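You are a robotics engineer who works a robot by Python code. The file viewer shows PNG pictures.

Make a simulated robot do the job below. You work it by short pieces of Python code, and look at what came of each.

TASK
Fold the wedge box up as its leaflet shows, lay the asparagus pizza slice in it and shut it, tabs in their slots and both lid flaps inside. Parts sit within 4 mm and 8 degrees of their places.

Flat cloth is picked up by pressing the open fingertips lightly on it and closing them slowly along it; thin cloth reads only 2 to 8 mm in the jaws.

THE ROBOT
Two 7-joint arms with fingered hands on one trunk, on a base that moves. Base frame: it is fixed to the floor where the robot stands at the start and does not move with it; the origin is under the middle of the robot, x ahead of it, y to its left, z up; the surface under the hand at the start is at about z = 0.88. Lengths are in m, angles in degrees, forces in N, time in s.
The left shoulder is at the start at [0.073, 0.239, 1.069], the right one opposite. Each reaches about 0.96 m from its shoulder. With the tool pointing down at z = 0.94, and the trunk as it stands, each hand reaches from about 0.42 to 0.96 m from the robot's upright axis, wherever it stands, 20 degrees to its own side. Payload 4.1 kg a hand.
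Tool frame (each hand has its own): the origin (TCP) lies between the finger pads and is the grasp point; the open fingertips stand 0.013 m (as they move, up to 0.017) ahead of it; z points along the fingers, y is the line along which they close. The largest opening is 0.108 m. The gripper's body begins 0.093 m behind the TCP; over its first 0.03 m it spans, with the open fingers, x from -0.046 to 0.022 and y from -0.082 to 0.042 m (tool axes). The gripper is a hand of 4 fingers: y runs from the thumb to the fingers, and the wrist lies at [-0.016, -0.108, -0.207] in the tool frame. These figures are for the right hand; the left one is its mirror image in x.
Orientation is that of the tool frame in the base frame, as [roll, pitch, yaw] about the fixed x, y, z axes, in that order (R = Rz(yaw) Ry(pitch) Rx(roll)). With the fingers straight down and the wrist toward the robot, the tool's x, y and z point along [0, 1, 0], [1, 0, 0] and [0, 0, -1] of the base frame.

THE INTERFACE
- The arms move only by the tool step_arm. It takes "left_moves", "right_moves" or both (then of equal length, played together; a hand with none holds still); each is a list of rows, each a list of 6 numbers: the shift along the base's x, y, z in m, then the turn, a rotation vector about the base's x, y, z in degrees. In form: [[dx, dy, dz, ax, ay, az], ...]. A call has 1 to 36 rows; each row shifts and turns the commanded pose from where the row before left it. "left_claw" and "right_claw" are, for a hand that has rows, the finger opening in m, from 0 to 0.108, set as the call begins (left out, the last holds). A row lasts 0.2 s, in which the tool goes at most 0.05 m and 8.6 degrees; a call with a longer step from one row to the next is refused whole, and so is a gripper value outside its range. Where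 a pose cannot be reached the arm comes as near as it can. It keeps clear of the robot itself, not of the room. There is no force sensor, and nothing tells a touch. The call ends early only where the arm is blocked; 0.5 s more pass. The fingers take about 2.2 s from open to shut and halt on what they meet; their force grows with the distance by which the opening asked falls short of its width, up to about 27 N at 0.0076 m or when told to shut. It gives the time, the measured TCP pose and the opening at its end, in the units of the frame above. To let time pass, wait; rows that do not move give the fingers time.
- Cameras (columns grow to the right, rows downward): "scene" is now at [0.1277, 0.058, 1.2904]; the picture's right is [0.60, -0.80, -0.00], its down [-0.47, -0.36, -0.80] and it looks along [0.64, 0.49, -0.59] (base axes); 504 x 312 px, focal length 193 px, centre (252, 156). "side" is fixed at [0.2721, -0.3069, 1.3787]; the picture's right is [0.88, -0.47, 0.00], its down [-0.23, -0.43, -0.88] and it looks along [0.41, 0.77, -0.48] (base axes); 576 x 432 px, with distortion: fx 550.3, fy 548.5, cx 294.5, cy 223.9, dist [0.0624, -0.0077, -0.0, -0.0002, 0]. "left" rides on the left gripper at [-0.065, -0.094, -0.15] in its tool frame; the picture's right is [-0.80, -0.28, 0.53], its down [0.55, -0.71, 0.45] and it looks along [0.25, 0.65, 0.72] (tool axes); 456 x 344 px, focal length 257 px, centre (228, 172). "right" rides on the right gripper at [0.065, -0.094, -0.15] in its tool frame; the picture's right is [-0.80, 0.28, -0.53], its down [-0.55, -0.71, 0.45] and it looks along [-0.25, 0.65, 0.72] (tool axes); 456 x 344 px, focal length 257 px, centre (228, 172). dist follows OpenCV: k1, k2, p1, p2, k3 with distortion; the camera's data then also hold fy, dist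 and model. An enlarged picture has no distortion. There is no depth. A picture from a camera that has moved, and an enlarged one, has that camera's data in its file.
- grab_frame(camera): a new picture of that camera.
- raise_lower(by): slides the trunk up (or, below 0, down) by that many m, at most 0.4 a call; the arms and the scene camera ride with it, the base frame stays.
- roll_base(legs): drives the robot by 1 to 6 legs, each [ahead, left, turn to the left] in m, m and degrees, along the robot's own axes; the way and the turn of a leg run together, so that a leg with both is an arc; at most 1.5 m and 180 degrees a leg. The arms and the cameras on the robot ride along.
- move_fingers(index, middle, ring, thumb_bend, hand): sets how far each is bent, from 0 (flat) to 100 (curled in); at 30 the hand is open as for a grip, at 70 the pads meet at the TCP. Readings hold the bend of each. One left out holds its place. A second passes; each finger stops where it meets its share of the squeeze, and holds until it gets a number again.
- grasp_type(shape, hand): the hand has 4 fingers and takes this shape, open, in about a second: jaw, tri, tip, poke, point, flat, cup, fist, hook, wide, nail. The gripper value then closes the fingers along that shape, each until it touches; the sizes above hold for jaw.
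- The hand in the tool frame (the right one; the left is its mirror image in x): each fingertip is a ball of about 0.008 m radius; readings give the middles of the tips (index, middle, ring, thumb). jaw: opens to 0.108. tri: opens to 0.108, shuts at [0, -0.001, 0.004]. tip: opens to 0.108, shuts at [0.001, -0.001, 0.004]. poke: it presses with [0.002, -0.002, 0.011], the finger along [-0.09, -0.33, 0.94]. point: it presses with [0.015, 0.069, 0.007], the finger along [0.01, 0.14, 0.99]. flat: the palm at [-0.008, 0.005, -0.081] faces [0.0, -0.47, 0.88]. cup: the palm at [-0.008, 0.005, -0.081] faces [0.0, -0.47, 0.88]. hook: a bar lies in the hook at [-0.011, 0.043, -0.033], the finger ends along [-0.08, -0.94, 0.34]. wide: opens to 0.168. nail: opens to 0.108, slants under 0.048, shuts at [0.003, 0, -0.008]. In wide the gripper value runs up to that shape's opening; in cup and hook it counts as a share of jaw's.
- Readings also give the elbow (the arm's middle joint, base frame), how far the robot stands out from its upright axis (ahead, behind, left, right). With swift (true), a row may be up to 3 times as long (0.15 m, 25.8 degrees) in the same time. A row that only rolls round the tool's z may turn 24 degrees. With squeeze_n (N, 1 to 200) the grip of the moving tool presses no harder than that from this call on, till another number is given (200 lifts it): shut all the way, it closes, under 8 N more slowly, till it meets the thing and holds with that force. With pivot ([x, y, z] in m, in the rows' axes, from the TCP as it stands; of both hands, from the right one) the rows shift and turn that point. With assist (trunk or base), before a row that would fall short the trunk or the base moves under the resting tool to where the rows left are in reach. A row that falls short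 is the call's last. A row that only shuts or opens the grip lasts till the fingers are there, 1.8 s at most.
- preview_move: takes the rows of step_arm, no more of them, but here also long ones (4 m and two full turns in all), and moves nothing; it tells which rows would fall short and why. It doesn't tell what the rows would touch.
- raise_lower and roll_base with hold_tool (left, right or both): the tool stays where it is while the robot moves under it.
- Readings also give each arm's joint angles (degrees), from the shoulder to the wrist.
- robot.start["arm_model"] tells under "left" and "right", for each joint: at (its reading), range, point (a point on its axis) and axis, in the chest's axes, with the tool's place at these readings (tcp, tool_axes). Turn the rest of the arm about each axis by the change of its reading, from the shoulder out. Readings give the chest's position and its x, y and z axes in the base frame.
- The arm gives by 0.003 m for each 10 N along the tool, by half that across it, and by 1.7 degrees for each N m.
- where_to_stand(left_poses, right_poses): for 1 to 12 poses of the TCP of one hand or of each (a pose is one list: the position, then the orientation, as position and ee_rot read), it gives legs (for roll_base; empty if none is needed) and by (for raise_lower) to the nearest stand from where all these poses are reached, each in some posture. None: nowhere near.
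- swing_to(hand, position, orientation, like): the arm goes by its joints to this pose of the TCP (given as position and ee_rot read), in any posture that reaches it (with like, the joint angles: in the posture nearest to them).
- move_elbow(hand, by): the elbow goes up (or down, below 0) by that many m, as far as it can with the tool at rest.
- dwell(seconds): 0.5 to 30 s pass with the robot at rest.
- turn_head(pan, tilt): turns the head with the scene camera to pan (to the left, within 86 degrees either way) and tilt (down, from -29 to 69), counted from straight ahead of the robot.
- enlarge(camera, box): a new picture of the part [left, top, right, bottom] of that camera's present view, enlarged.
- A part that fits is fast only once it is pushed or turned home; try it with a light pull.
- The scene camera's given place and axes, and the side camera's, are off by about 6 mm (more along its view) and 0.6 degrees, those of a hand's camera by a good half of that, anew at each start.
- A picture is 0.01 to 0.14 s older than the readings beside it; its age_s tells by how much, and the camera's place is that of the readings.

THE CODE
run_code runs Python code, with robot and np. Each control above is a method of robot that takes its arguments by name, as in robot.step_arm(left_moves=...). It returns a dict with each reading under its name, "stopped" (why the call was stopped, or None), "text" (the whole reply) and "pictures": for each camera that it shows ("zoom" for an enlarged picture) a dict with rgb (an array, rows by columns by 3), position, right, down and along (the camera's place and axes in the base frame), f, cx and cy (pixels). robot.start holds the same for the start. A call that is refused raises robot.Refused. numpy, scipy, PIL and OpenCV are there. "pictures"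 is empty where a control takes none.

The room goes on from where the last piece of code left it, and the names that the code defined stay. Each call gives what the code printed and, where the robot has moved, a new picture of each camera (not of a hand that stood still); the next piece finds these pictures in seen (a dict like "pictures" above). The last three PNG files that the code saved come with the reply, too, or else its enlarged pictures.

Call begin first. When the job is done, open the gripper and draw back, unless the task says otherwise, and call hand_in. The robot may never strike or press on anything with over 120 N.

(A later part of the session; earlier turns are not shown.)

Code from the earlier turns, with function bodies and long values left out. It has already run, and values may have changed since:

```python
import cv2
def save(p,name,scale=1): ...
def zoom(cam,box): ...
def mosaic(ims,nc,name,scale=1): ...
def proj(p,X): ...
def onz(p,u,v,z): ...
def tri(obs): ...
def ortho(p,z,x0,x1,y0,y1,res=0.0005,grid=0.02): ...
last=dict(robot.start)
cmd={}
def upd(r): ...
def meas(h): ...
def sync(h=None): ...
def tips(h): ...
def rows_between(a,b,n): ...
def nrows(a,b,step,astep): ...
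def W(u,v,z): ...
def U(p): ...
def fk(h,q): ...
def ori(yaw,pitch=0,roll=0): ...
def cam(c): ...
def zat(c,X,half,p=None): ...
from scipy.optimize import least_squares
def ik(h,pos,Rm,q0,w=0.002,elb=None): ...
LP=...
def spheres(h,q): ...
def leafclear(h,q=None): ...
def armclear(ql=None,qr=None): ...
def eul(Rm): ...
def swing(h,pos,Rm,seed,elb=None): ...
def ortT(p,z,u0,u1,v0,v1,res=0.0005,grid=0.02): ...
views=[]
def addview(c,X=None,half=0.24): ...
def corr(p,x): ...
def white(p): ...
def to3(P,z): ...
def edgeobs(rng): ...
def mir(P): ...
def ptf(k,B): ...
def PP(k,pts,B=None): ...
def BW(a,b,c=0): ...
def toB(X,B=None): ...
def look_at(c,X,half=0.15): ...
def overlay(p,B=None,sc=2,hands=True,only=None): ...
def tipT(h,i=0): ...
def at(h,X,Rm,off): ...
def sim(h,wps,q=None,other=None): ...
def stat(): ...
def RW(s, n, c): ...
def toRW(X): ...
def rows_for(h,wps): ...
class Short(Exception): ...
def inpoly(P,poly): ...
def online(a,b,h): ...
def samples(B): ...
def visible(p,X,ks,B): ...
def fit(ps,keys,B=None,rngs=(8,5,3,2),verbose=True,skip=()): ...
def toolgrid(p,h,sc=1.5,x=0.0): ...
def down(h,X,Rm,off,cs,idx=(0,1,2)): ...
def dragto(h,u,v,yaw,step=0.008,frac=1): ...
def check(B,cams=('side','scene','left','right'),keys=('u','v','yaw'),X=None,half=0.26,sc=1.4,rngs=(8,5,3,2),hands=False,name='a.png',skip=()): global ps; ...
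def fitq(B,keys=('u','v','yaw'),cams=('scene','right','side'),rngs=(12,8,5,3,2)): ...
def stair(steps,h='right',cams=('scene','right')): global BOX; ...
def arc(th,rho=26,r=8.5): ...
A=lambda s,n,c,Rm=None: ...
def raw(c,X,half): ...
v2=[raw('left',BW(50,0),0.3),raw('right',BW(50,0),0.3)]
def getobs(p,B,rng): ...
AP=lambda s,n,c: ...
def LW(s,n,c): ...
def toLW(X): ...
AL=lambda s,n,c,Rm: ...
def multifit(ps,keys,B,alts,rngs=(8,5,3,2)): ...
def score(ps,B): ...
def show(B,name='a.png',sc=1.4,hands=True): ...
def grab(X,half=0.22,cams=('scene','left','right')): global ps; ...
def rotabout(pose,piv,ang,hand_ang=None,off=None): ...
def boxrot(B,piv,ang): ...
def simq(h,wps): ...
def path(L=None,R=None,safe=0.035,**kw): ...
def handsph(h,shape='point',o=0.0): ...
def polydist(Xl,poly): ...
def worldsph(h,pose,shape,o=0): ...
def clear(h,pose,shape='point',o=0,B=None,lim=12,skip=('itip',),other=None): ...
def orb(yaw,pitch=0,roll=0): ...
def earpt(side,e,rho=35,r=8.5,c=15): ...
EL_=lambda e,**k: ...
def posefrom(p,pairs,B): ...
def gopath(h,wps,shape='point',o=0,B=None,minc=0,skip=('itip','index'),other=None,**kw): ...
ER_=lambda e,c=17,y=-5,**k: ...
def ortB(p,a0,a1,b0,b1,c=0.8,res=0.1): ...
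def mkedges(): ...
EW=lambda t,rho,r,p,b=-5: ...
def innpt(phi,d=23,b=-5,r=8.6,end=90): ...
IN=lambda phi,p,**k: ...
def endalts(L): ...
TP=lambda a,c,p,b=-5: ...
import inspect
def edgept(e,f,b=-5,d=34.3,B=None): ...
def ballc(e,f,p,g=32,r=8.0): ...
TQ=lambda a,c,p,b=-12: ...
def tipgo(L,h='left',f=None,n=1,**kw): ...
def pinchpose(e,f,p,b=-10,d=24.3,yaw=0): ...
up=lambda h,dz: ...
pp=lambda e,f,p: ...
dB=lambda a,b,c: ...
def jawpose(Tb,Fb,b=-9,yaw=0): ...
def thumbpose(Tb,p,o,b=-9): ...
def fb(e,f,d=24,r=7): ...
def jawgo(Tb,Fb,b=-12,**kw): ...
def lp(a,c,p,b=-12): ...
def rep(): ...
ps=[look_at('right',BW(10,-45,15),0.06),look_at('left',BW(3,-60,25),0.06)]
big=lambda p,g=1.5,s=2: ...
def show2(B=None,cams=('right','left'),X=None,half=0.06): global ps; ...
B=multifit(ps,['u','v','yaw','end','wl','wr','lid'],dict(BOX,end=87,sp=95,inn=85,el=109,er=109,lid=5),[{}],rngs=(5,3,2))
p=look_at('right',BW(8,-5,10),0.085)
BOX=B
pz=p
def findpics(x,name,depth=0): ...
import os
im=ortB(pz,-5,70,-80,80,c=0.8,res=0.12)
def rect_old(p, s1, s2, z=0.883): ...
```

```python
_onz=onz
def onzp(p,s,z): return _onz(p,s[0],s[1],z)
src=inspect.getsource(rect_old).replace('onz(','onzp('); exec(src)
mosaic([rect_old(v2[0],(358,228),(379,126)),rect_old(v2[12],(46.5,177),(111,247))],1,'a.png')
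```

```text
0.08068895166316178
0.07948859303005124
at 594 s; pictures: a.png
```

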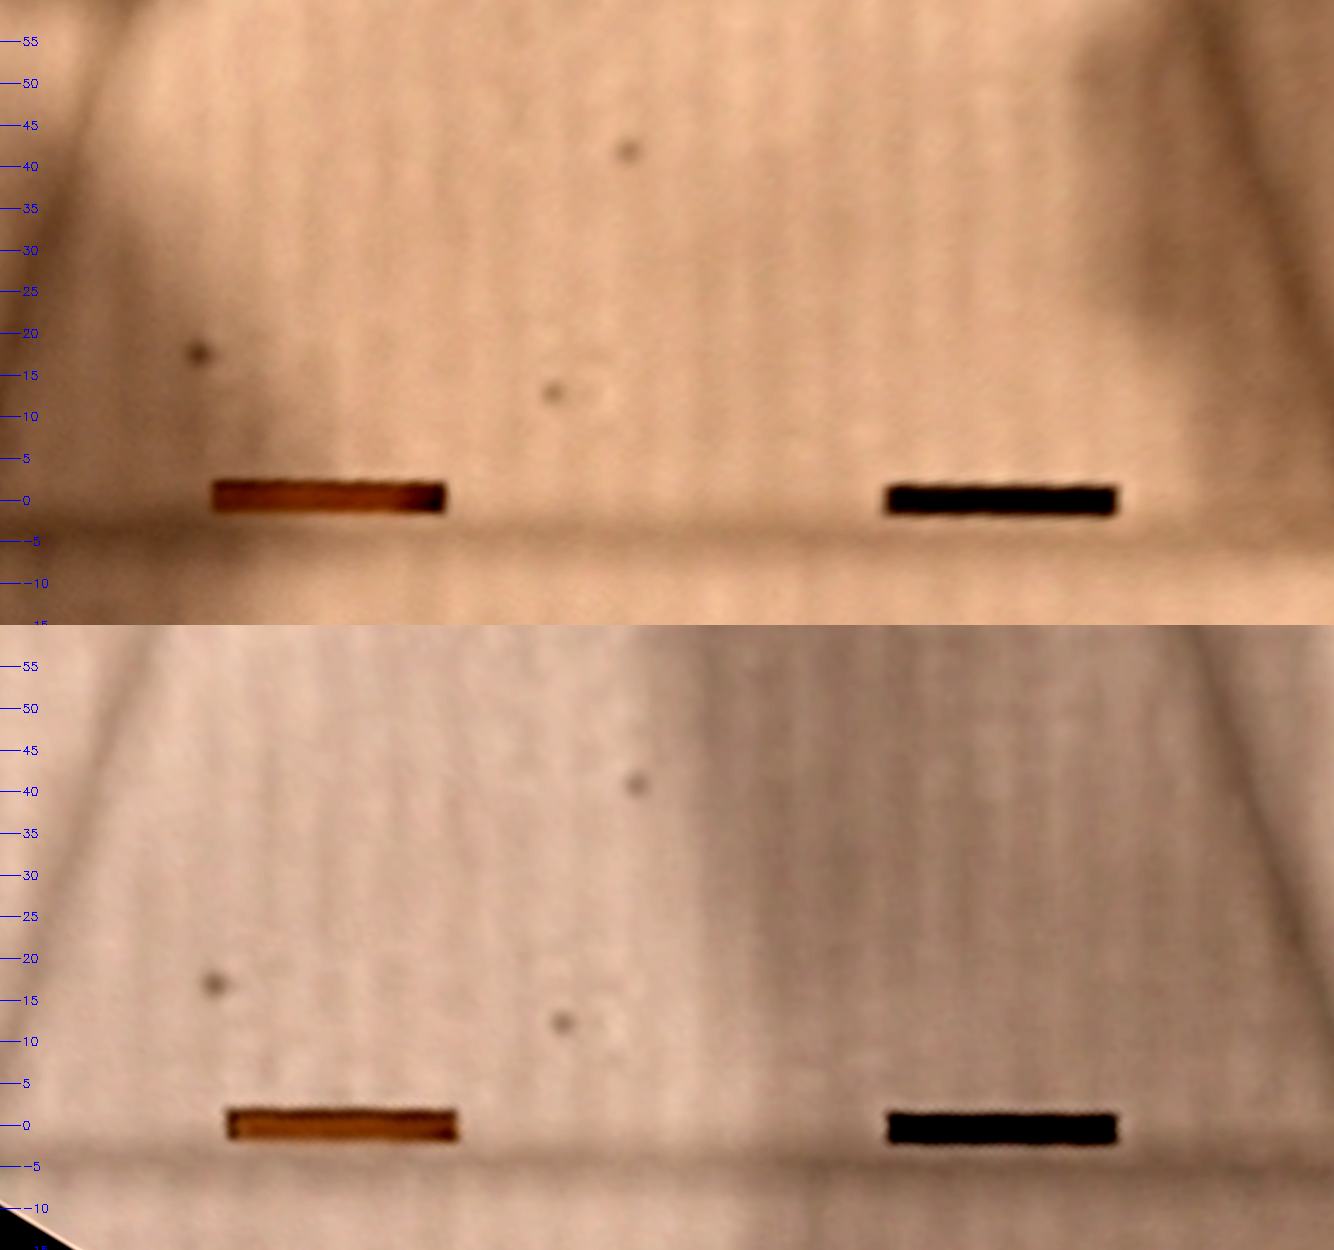

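```python
def lp(a,c,p,b=-12,ro=0): return at('left',BW(a,b,c),orb(0,p,ro),[0,0,0.003])
BOX=dict(BOX,sp=100,inn=70)
path(L=[cmd['left']],lclaw=0.03,quiet=True)
gopath('left',[lp(-20,100,5,-12),lp(5,60,-4,-12,-5),lp(5,14,-6,-12,-5)],shape='jaw',o=0.03,B=BOX,skip=())
for c in (10,8):
    path(L=[lp(5,c,-6,-12,-5)],quiet=True); rep()
path(L=[lp(4,8,-6,-12,-5)],lclaw=0.0,squeeze_n=200,quiet=True); upd(robot.dwell(seconds=1.0)); rep()
def tabcheck(p=None,name='b.png'):
    global pz
    pz=p or look_at('right',BW(10,-5,5),0.075)
    save(np.clip(ortB(pz,-5,55,-80,80,c=0.8,res=0.12)*1.4,0,255).astype('uint8'),name)
tabcheck()
```

```text
closest {'end': ('ttip', 8), 'sp': ('ttip', 8), 'floor': ('mtip', 2), 'inn': ('mtip', 9), 'table': ('mtip', 4)}
left at [0.3308 0.0227 0.9031] err mm [0.2 1.6 3.9] deg [ 0.1 -0.1 -0.2] open 0.0283 elbow [-0.0759, 0.1745, 1.0774]
0.0284 thumb [-16.   14.4] idx [27.8  9. ] mid [28.2  7.6] ring [29.4 10.9] R [115.1   0.6   6.8]
0.0285 thumb [-16.5  14.8] idx [27.3  9.4] mid [27.7  8. ] ring [28.9 11.3] R [114.7   2.8   5.9]
0.0065 thumb [-2.6 11.3] idx [13.5  8.1] mid [14.4  8.9] ring [14.  10.8] R [115.5   2.6   7.1]
at 600 s; pictures: scene, left, side, b.png
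```

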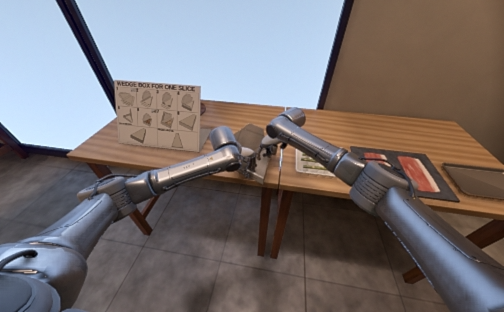

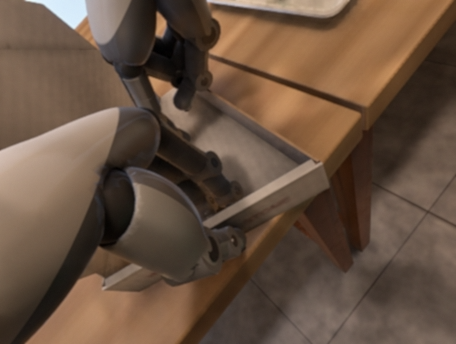

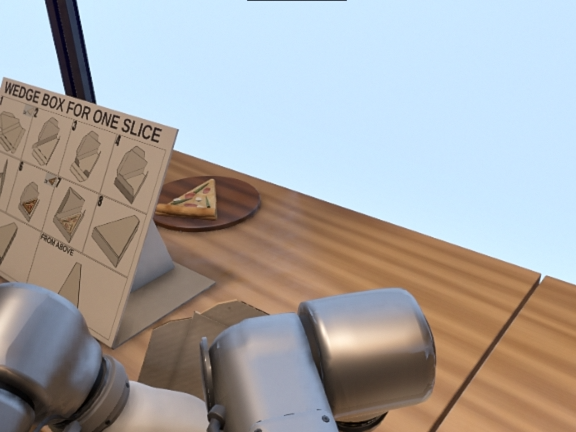

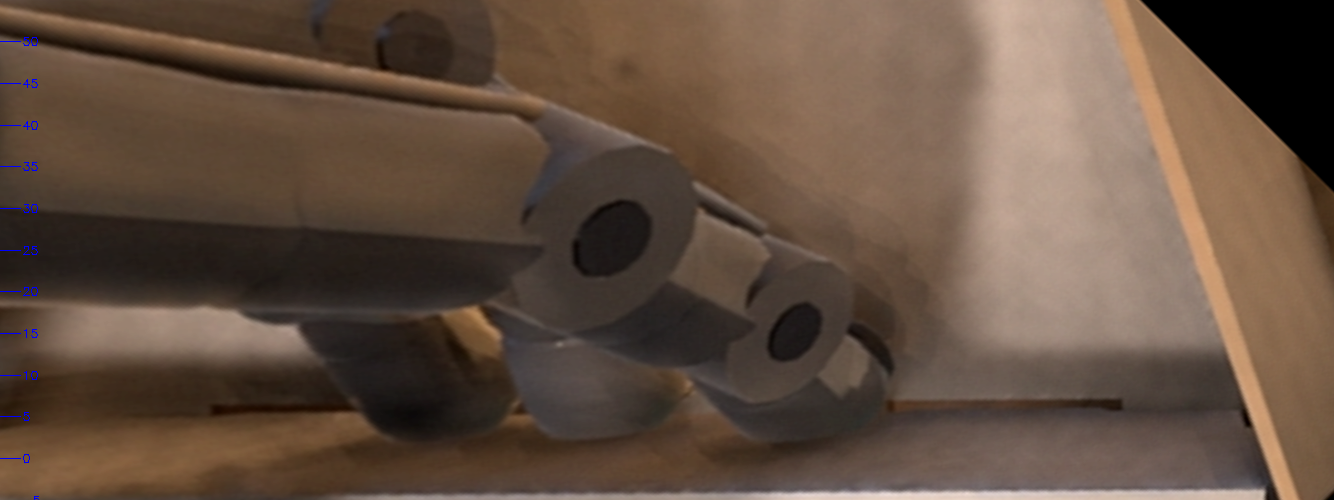

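```python
path(L=[lp(4,11,-6,-12,-5)],lclaw=0.028,quiet=True); upd(robot.dwell(seconds=0.5)); rep()
path(L=[lp(4,60,-4,-12,-3),lp(-20,100,5,b=-10),lp(-70,130,10,b=-10)],quiet=True); upd(robot.dwell(seconds=2))
grab(BW(40,0,20),0.17)
B=multifit(ps,['u','v','yaw','end','wl','wr','lid'],dict(BOX,end=87,sp=95,inn=87,el=109,er=109,lid=5),[{}],rngs=(5,3,2)); BOX=B
show(B,'a.png',1.3); tabcheck(name='b.png'); save(big(look_at('right',BW(8,-5,10),0.085),1.5,3),'c.png')
```

```text
0.0276 thumb [-17.6  15.9] idx [27.  10.7] mid [27.2  8.9] ring [25.9 11.6] R [115.4   1.5   7. ]
{'u': 0.3135, 'v': -0.0947, 'yaw': -23.1, 'end': 89.4, 'wl': 89.2, 'wr': 91.0, 'lid': 8.1} score 166.84
at 605 s; pictures: scene, left, side, a.png, b.png, c.png
```

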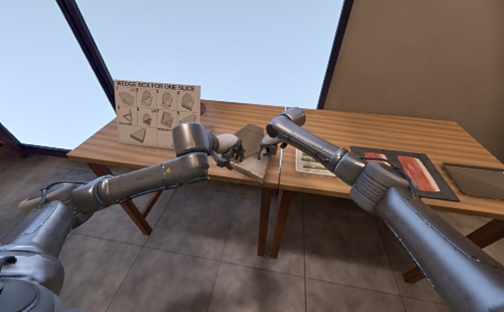

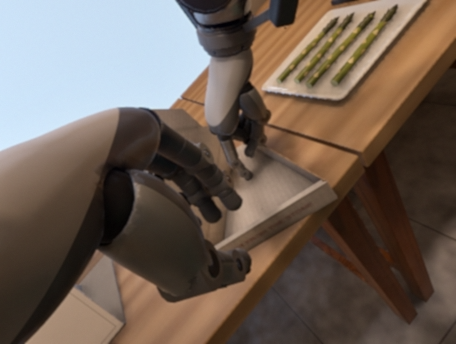

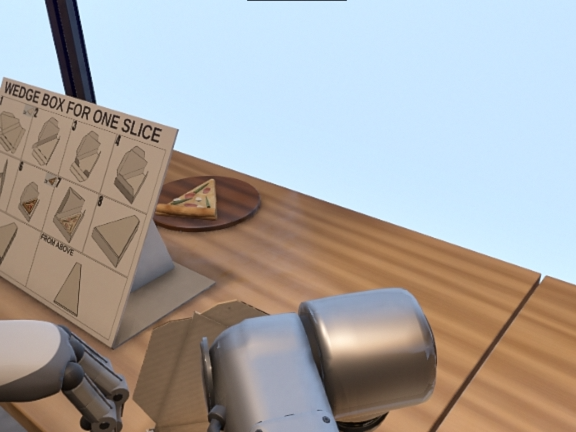

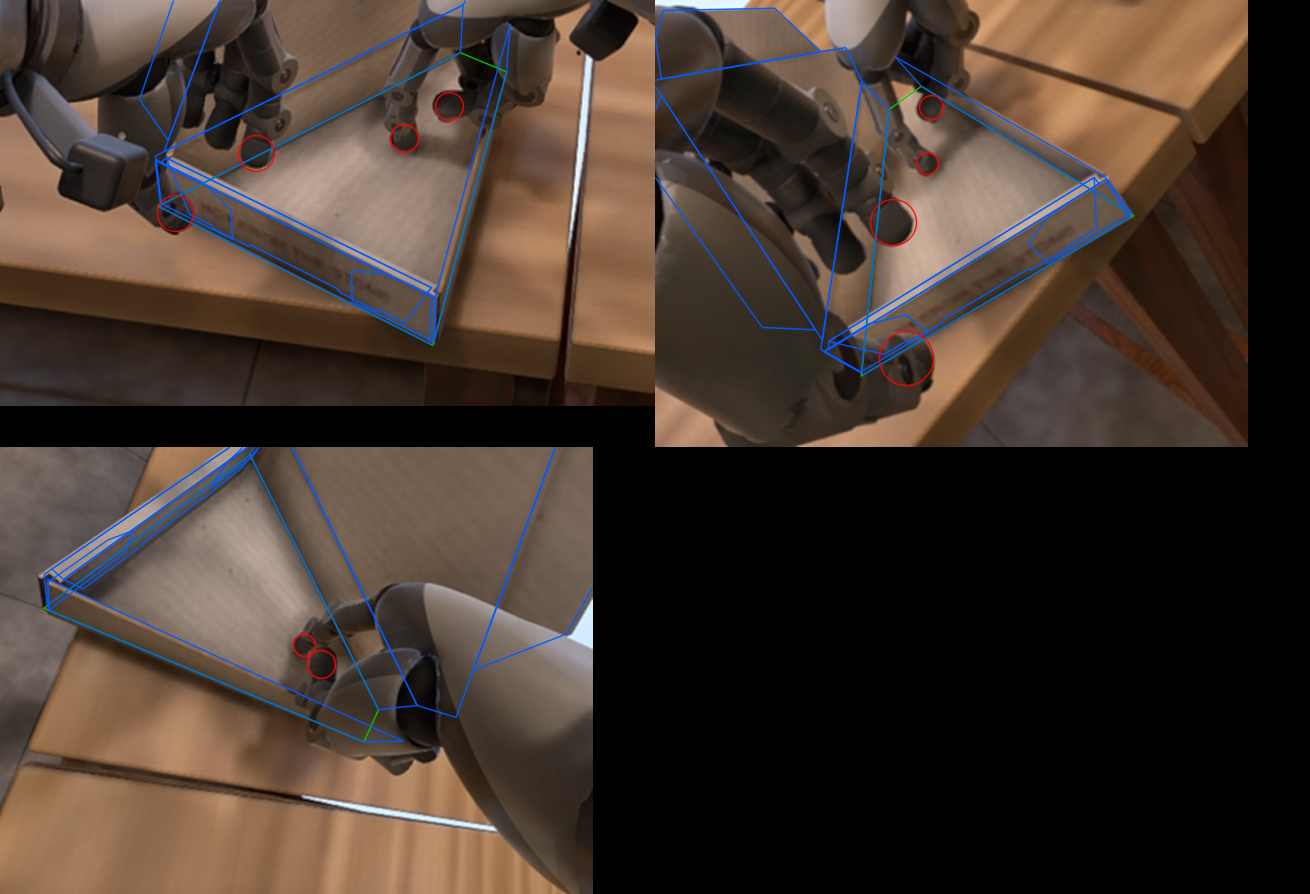

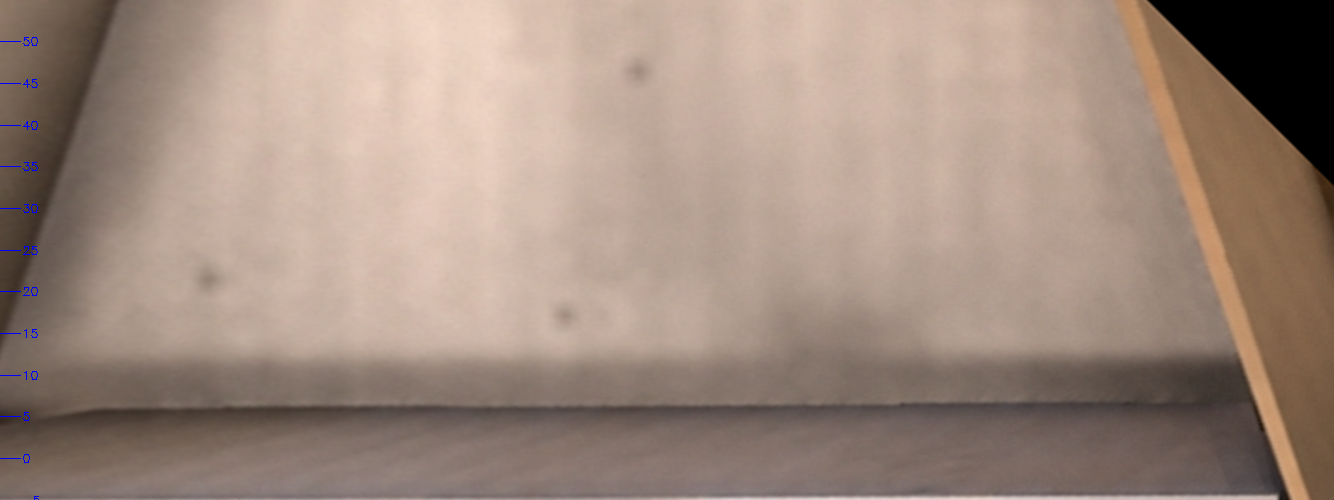

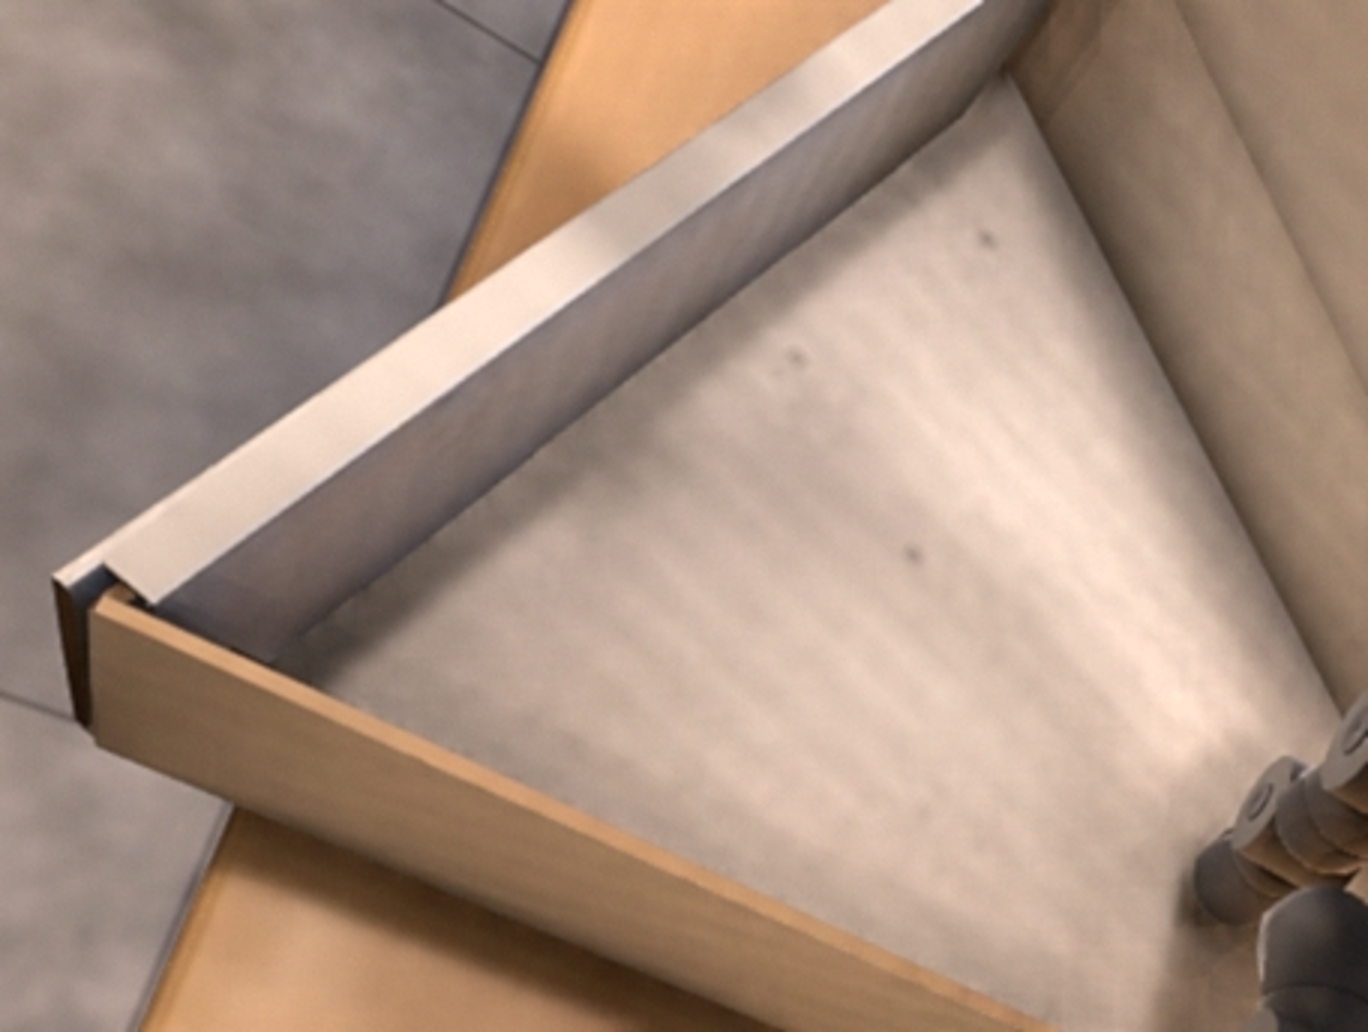

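```python
path(R=[up('right',0.05),(cmd['right'][0]+dB(-10,-40,130),orb(85,-10,-5))],quiet=True)
print({k:v for k,v in last.items() if k not in('pictures','text') and 'finger' not in k})
z=look_at('side',W(0.79,0.38,0.89),0.16); save(big(z,1.1,2),'a.png')
```

```text
{'stopped': None, 'time_s': 606.8, 'left_position': [0.2556, 0.025, 1.0182], 'left_ee_rot': [170.0, -0.2, 89.5], 'left_opening': 0.0272, 'left_shape': 'jaw', 'left_bend': [59.0, 60.0, 60.0, 59.0], 'left_joint angles': [36.4, 51.6, -43.5, 131.0, 30.8, -73.6, 49.2], 'left_elbow': [-0.1528, 0.2217, 1.0949], 'right_position': [0.4485, -0.0737, 1.0321], 'right_ee_rot': [-170.2, 5.1, 175.7], 'right_opening': 0.0001, 'right_shape': 'point', 'right_bend': [28.0, 99.0, 100.0, 99.0], 'right_joint angles': [69.8, 25.7, -51.4, 80.1, 66.5, -76.4, -3.7], 'right_elbow': [0.3024, -0.4532, 1.1871], 'trunk travel left (down, up)': [-0.777, 0.163], 'robot x, y, heading': [-0.2335, -0.3561, 22.8], 'stands out': [0.798, 0.289, 0.582, 0.378], 'chest position': [-0.2298, -0.3525, 1.2711], 'chest axes': [[0.9223, 0.3865, -0.0043], [-0.3865, 0.9223, -0.0007], [0.0037, 0.0024, 1.0]], 'head pan, tilt': [10.0, 42.0], 'arm_model': {'left': {'at': [8.02, 97.16, 46.19, 112.26, 101.07, -103.4, 29.76], 'range': [[-66.0, 170.0], [-23.0, 147.0], [-147.0, 147.0], [2.0, 144.0], [-164.0, 164.0], [-115.0, 115.0], [-172.0, 172.0]], 'point': [[0.0666, 0.1636, 0.0008], [0.0696, 0.2371, 0.0012], [0.0723, 0.351, 0.0159], [0.0971, 0.613, 0.0757], [0.1609, 0.5893, 0.1624], [0.3059, 0.537, 0.3382], [0.3392, 0.5371, 0.2944]], 'axis': [[0.001, -0.9548, -0.2974], [0.9898, -0.0415, 0.1365], [-0.0239, -0.9914, -0.1283], [0.8116, 0.0557, -0.5816], [-0.5312, 0.4849, -0.6948], [-0.3946, -0.8673, -0.3036], [-0.6062, -0.0026, 0.7953]], 'slides': [False, False, False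, False, False, False, False], 'tcp': [0.4153, 0.5214, 0.1317], 'tool_axes': [[-0.0002, 1.0, 0.003], [1.0, 0.0002, 0.0055], [0.0055, 0.0031, -1.0]]}, 'right': {'at': [112.93, 42.37, -62.54, 83.38, -98.68, 97.34, -115.49], 'range': [[-66.0, 170.0], [-23.0, 147.0], [-147.0, 147.0], [2.0, 144.0], [-164.0, 164.0], [-115.0, 115.0], [-172.0, 172.0]], 'point': [[0.0666, -0.1677, 0.0002], [0.0865, -0.2324, 0.029], [0.1821, -0.2673, 0.0824], [0.4103, -0.319, 0.2167], [0.4634, -0.2374, 0.2685], [0.4755, -0.0085, 0.3143], [0.5088, -0.0084, 0.2705]], 'axis': [[-0.0009, -0.9559, 0.2937], [0.3924, -0.2705, -0.8791], [0.832, -0.3032, 0.4646], [-0.529, -0.1813, 0.829], [0.262, 0.8943, 0.3627], [-0.718, 0.4317, -0.5459], [0.6061, 0.0023, -0.7954]], 'slides': [False, False, False, False, False, False, False], 'tcp': [0.5848, 0.0082, 0.108], 'tool_axes': [[-0.0002, 1.0, 0.0027], [1.0, 0.0001, 0.0054], [0.0054, 0.0027, -1.0]]}}, "right joints allow a turn about the tool's z of": [140.0, -50.0], 'right hand out of reach, approached as far as the arm can': 'row 1', "left joints allow a turn about the tool's z of": [230.0, -50.0]}
at 607 s; pictures: scene, right, side, a.png
```

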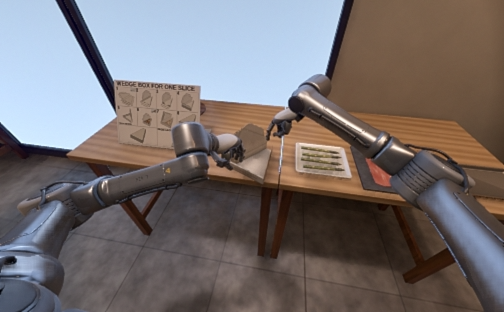

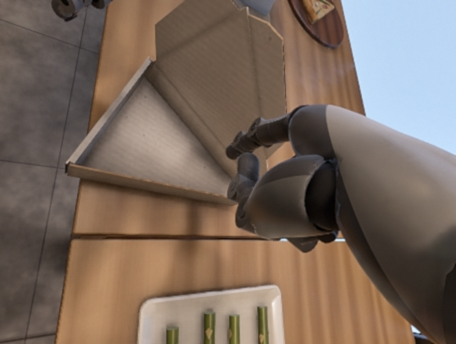

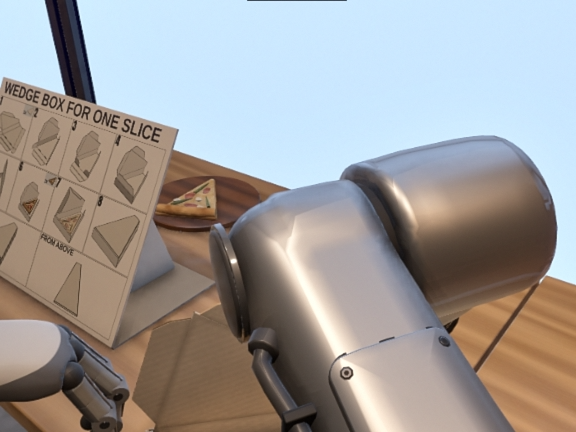

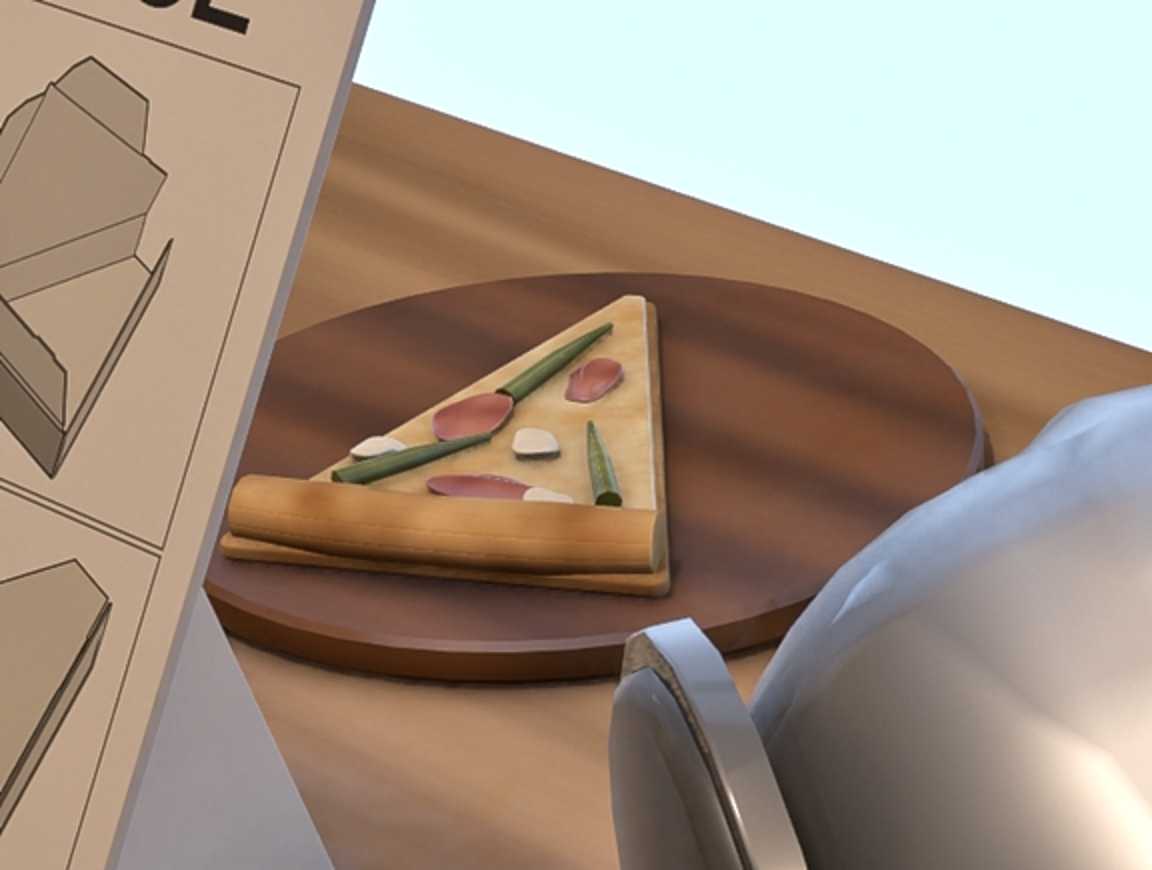

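```python
zsl=z
path(R=[(W(0.42,-0.17,1.20),ori(45,10))],quiet=True)
zr=look_at('right',W(0.79,0.38,0.89),0.16); zs2=look_at('side',W(0.79,0.38,0.89),0.14)
save(big(zr,1.3,2.5),'a.png'); save(big(zs2,1.1,2),'b.png')
zl=look_at('scene',W(0.47,0.33,1.0),0.22); save(big(zl,1.1,3),'c.png'); stat()
```

```text
leaf L/R 0.302 0.353 arms 0.201
at 609 s; pictures: scene, right, side, a.png, b.png, c.png
```

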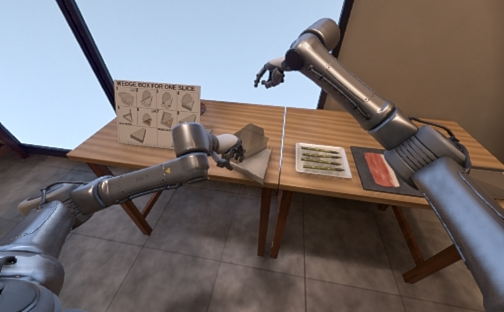

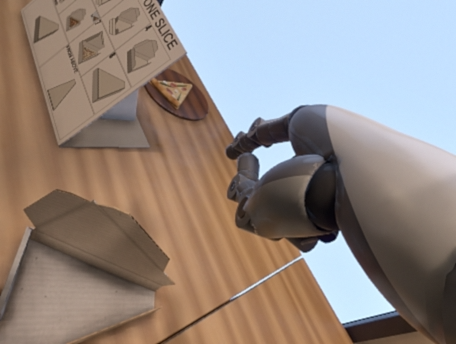

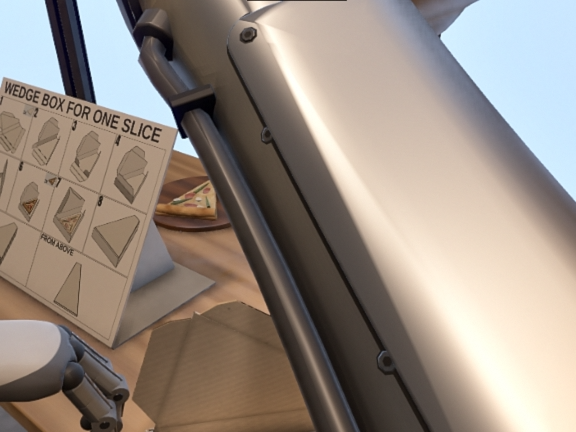

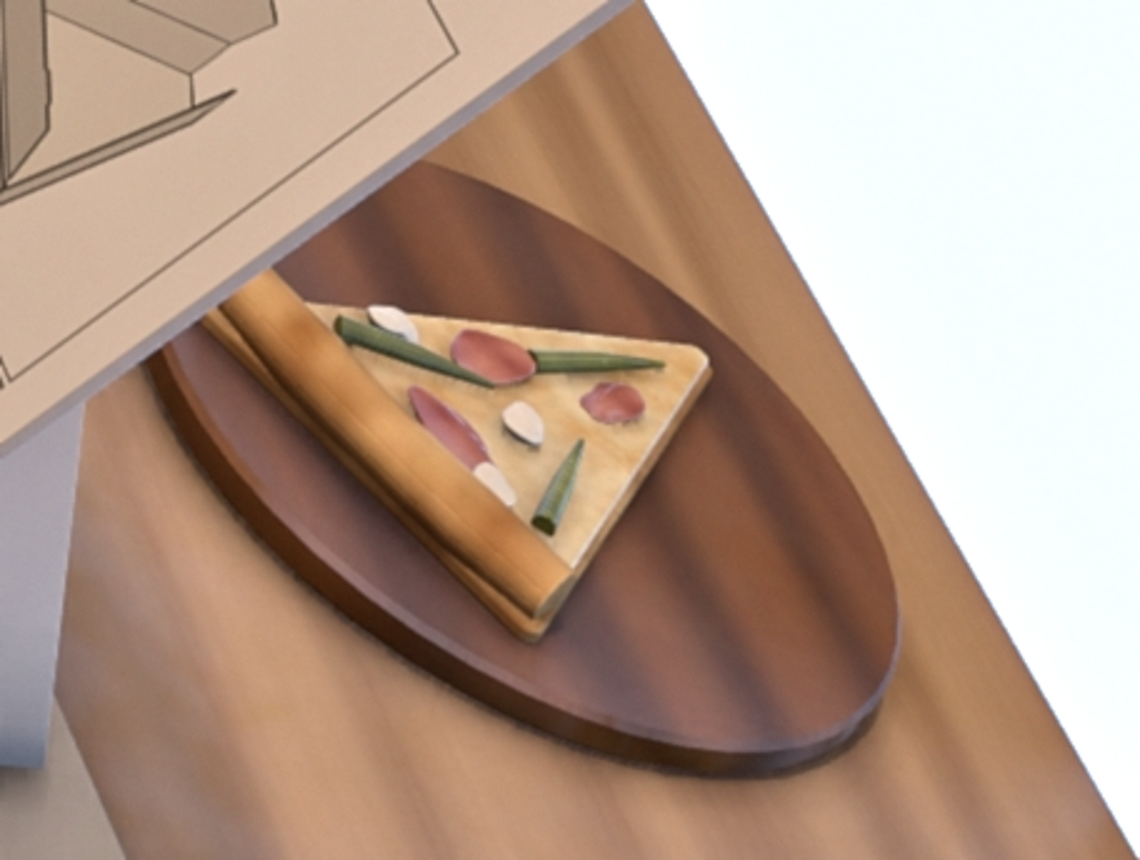

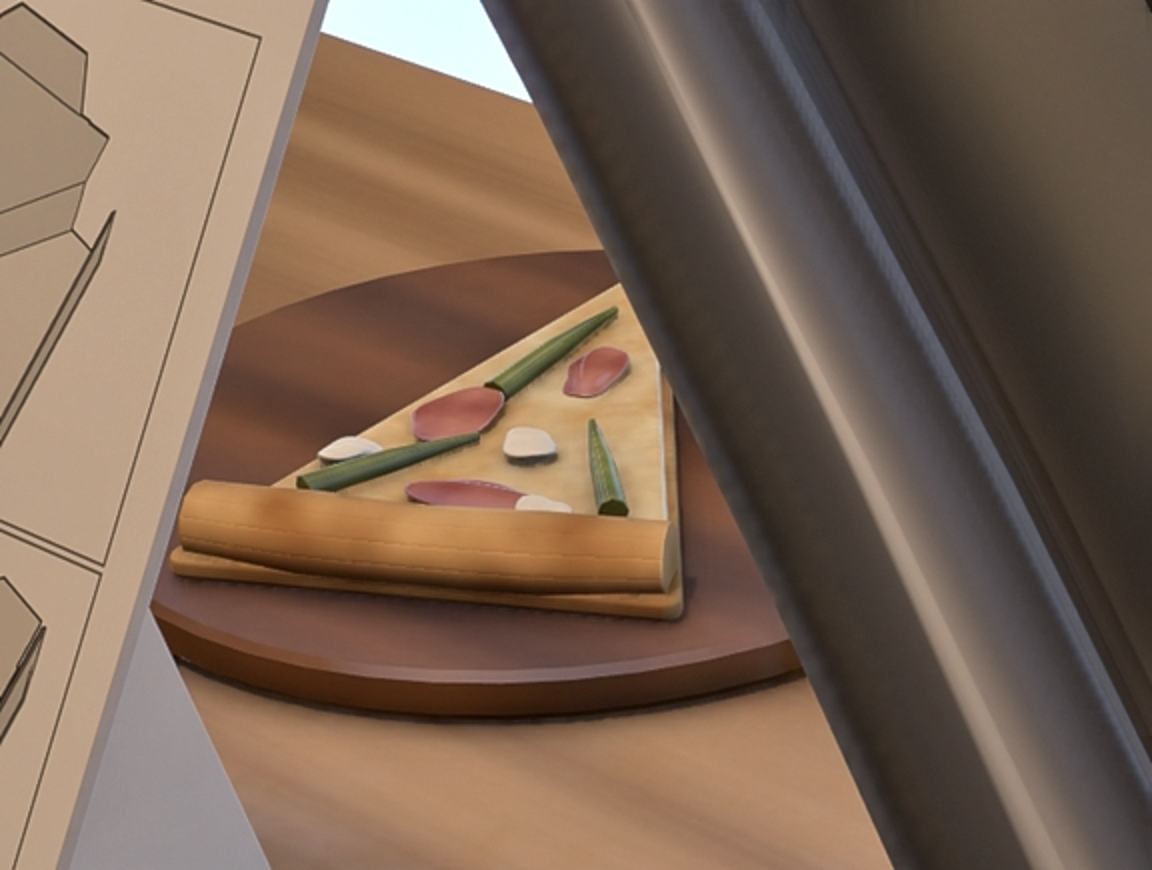

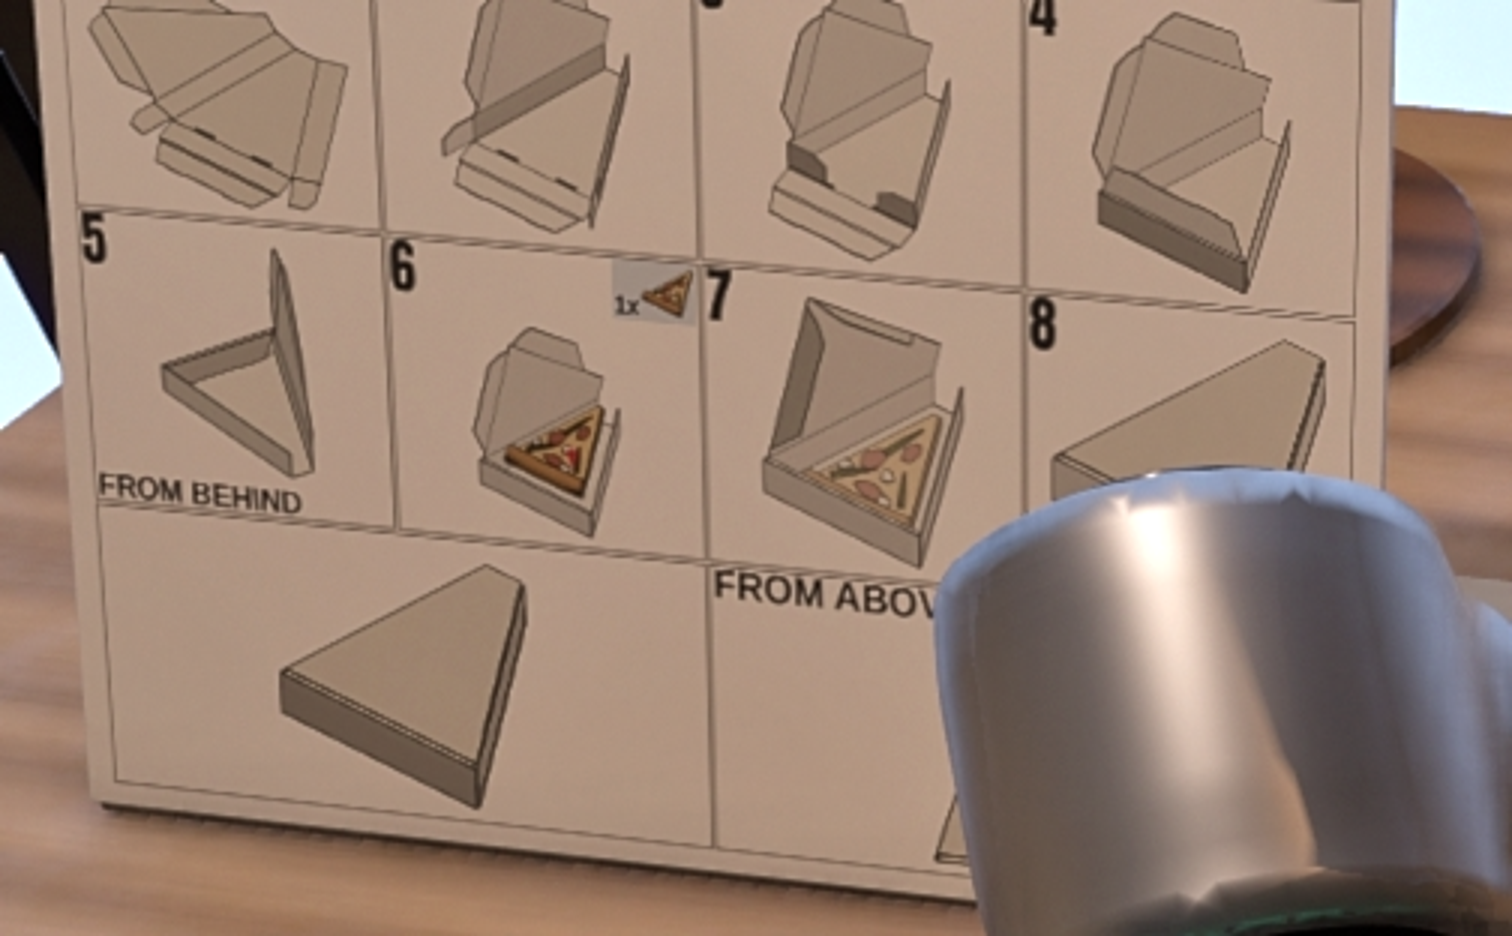

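```python
for nm,p,px,sc,zz in [('tip',zsl,(636,296),2,0.899),('tip',zr,(703,348),2.5,0.899),('R',zsl,(667,596),2,0.891),('R',zr,(535,643),2.5,0.891),('L',zsl,(222,556),2,0.891)]:
    print(nm,U(onz(p,px[0]/sc,px[1]/sc,zz)).round(4))
print(tri([(zsl,318,148),(zr,703/2.5,348/2.5)]),tri([(zsl,333.5,298),(zr,535/2.5,643/2.5)]))
p7=zoom('side',[22,172,118,248]); save(big(p7,1.3,2.5),'a.png')
p7s=zoom('scene',[138,108,180,134]); save(big(p7s,1.3,2.5),'b.png')
print(LP.min(0),LP.max(0))
```

```text
tip [0.8569 0.4235 0.899 ]
tip [0.8548 0.4212 0.899 ]
R [0.7433 0.2936 0.891 ]
R [0.7427 0.2905 0.891 ]
L [0.6859 0.401  0.891 ]
(array([0.6187, 0.7018, 0.9087]), [8.701005009018357e-05, 8.701005009049297e-05]) (array([0.5669, 0.5433, 0.8997]), [0.0007629752612760591, 0.0007629752612760611])
[0.416 0.147 0.885] [0.6   0.56  1.155]
at 609 s; pictures: a.png, b.png
```

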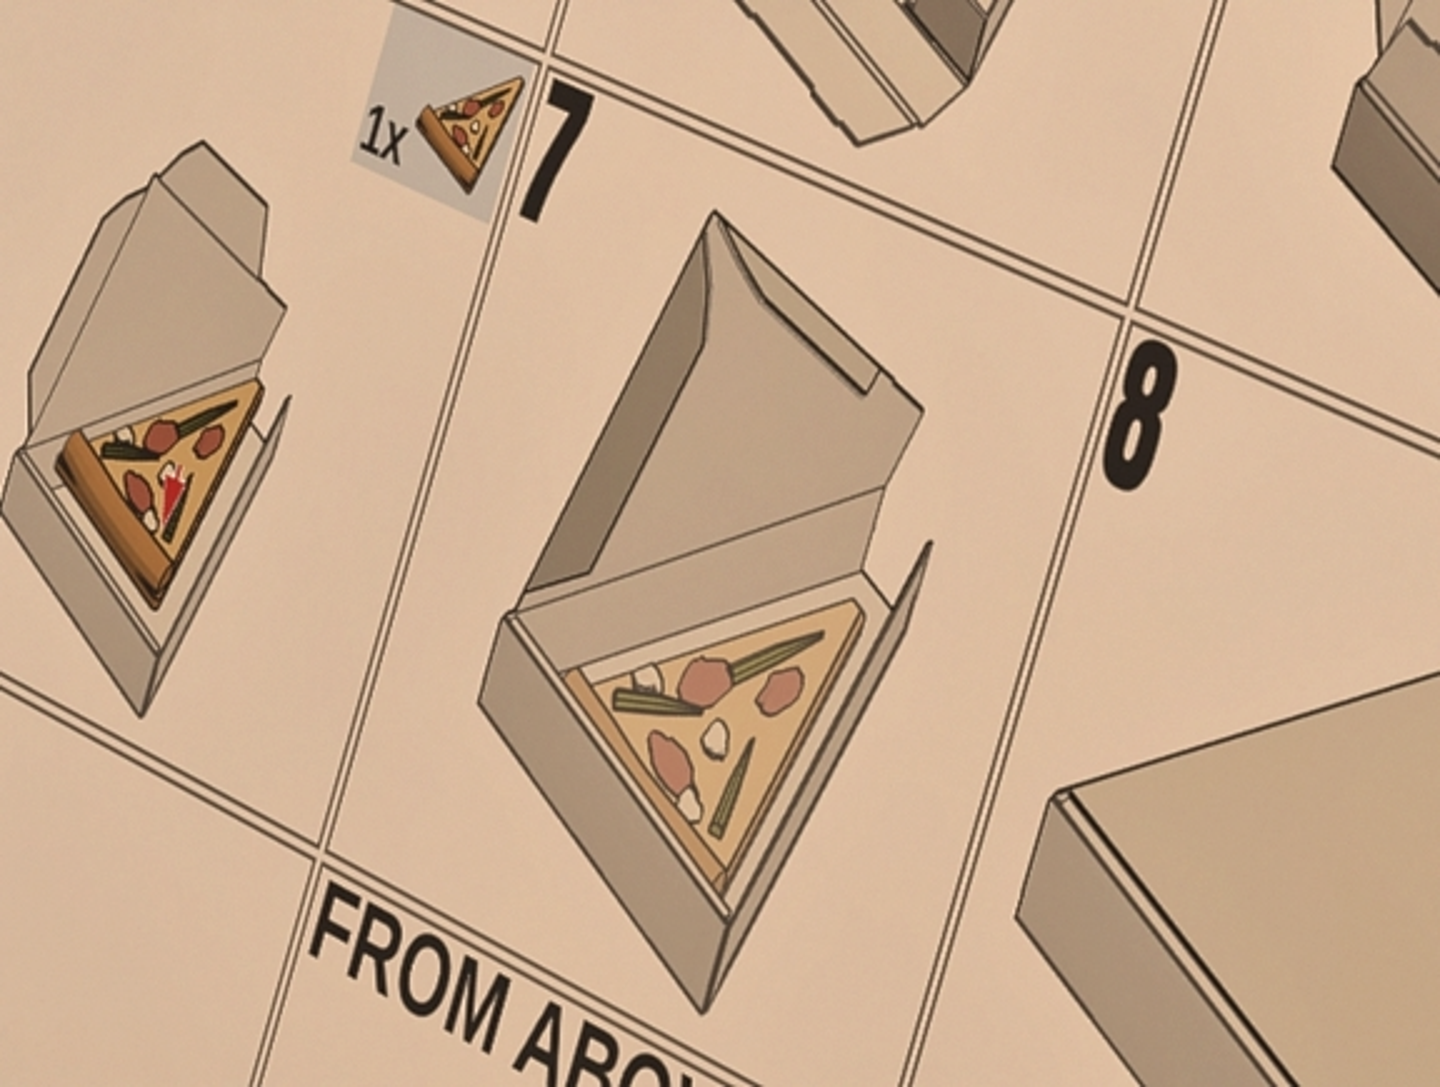

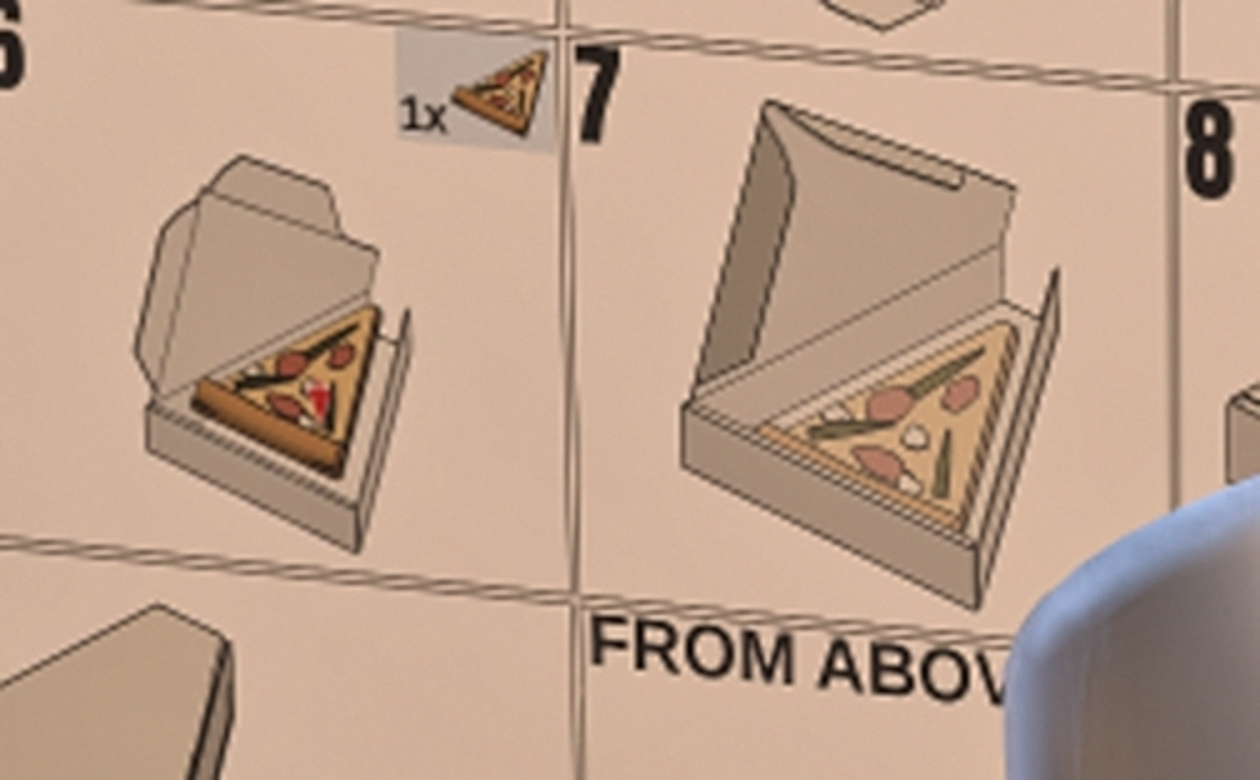

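```python
lw=lambda s,c:(2+0.9437*s,86.7-0.3308*s,c)
cor=[((479,702),(-1.6,85.4,-0.8)),((703,1013),(-1.6,-86.5,-0.8)),((503,619),(-1.6,85.4,37)),((727,921),(-1.6,-86,37)),((862,571),(203.7,16,0.8)),((884,487),(203.7,16,36.3)),((932,541),(203.7,-16.8,36.3)),((715,210),lw(59.6,191.5)),((923,409),lw(223.5,64))]
def Pm(x): return np.append(x,1).reshape(3,4)
def rs_(x):
    P=Pm(x); o=[]
    for uv,X in cor:
        h=P@np.append(np.array(X)/100,1); o+=list(h[:2]/h[2]-np.array(uv))
    return np.array(o)
s=least_squares(rs_,np.array([100,-100,0,600,-100,-100,-200,850,0,0,0.])); P7=Pm(s.x); print(s.fun.round(1))
def back7(uv,c):
    s=least_squares(lambda ab:(lambda h:h[:2]/h[2]-np.array(uv))(P7@np.array([ab[0]/100,ab[1]/100,c/100,1])),[50,0.]); return s.x.round(1)
feat={'tip':((855,601),9),'white mid':((715,738),11),'ham tip':((780,691),10),'asp1 tip':((822,634),11),'asp3 tip':((752,738),11),'asp2 tip':((703,712),11),'right edge at crust':((727,868),9),'left edge at crust':((592,684),9)}
for k,(uv,c) in feat.items(): print(k,back7(uv,c))
# same features on the real slice, side camera
real={'tip':((636,296),9),'white mid':((535,441),11),'ham tip':((595,379),10),'asp1 tip':((611,326),11),'asp3 tip':((590,422),11),'asp2 tip':((490,437),11)}
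Q=np.array([U(onz(zsl,uv[0]/2,uv[1]/2,0.891+c/1000))[:2]*1000 for uv,c in real.values()]); Pp=np.array([back7(*feat[k]) for k in real])
def rr(x): 
    t=np.radians(x[2]); R2=np.array([[np.cos(t),-np.sin(t)],[np.sin(t),np.cos(t)]]); return (Pp@R2.T+x[:2]-Q).ravel()
s=least_squares(rr,[700,330,30.]); print(s.x.round(1),s.fun.round(1)); SL=s.x
t=np.radians(SL[2]); R2=np.array([[np.cos(t),-np.sin(t)],[np.sin(t),np.cos(t)]])
for nm,q in(('R',(743.3,293.6)),('L',(685.9,401))): print(nm,((np.array(q)-SL[:2])@R2).round(1))
```

```text
[ 0.1  2.  -1.1 -0.2  0.7 -1.8  1.   0.1 -2.2 -0.3  1.3 -2.3  0.6  0.5 -0.9 -0.   0.6  2. ]
tip [183.    2.1]
white mid [78.5 -5.2]
ham tip [121.9  -7.4]
asp1 tip [156.7  -0.8]
asp3 tip [ 94.  -15.9]
asp2 tip [81.8  7.2]
right edge at crust [ 44.2 -51.3]
left edge at crust [45.1 51.4]
[694.7 338.1  27.1] [ 1.2  1.6 -2.  -0.9 -0.9 -0.8  1.2  0.1 -0.7 -0.3  1.2  0.3]
R [ 23.  -61.8]
L [20.8 60. ]
at 609 s; pictures: none, as the robot has not moved
```

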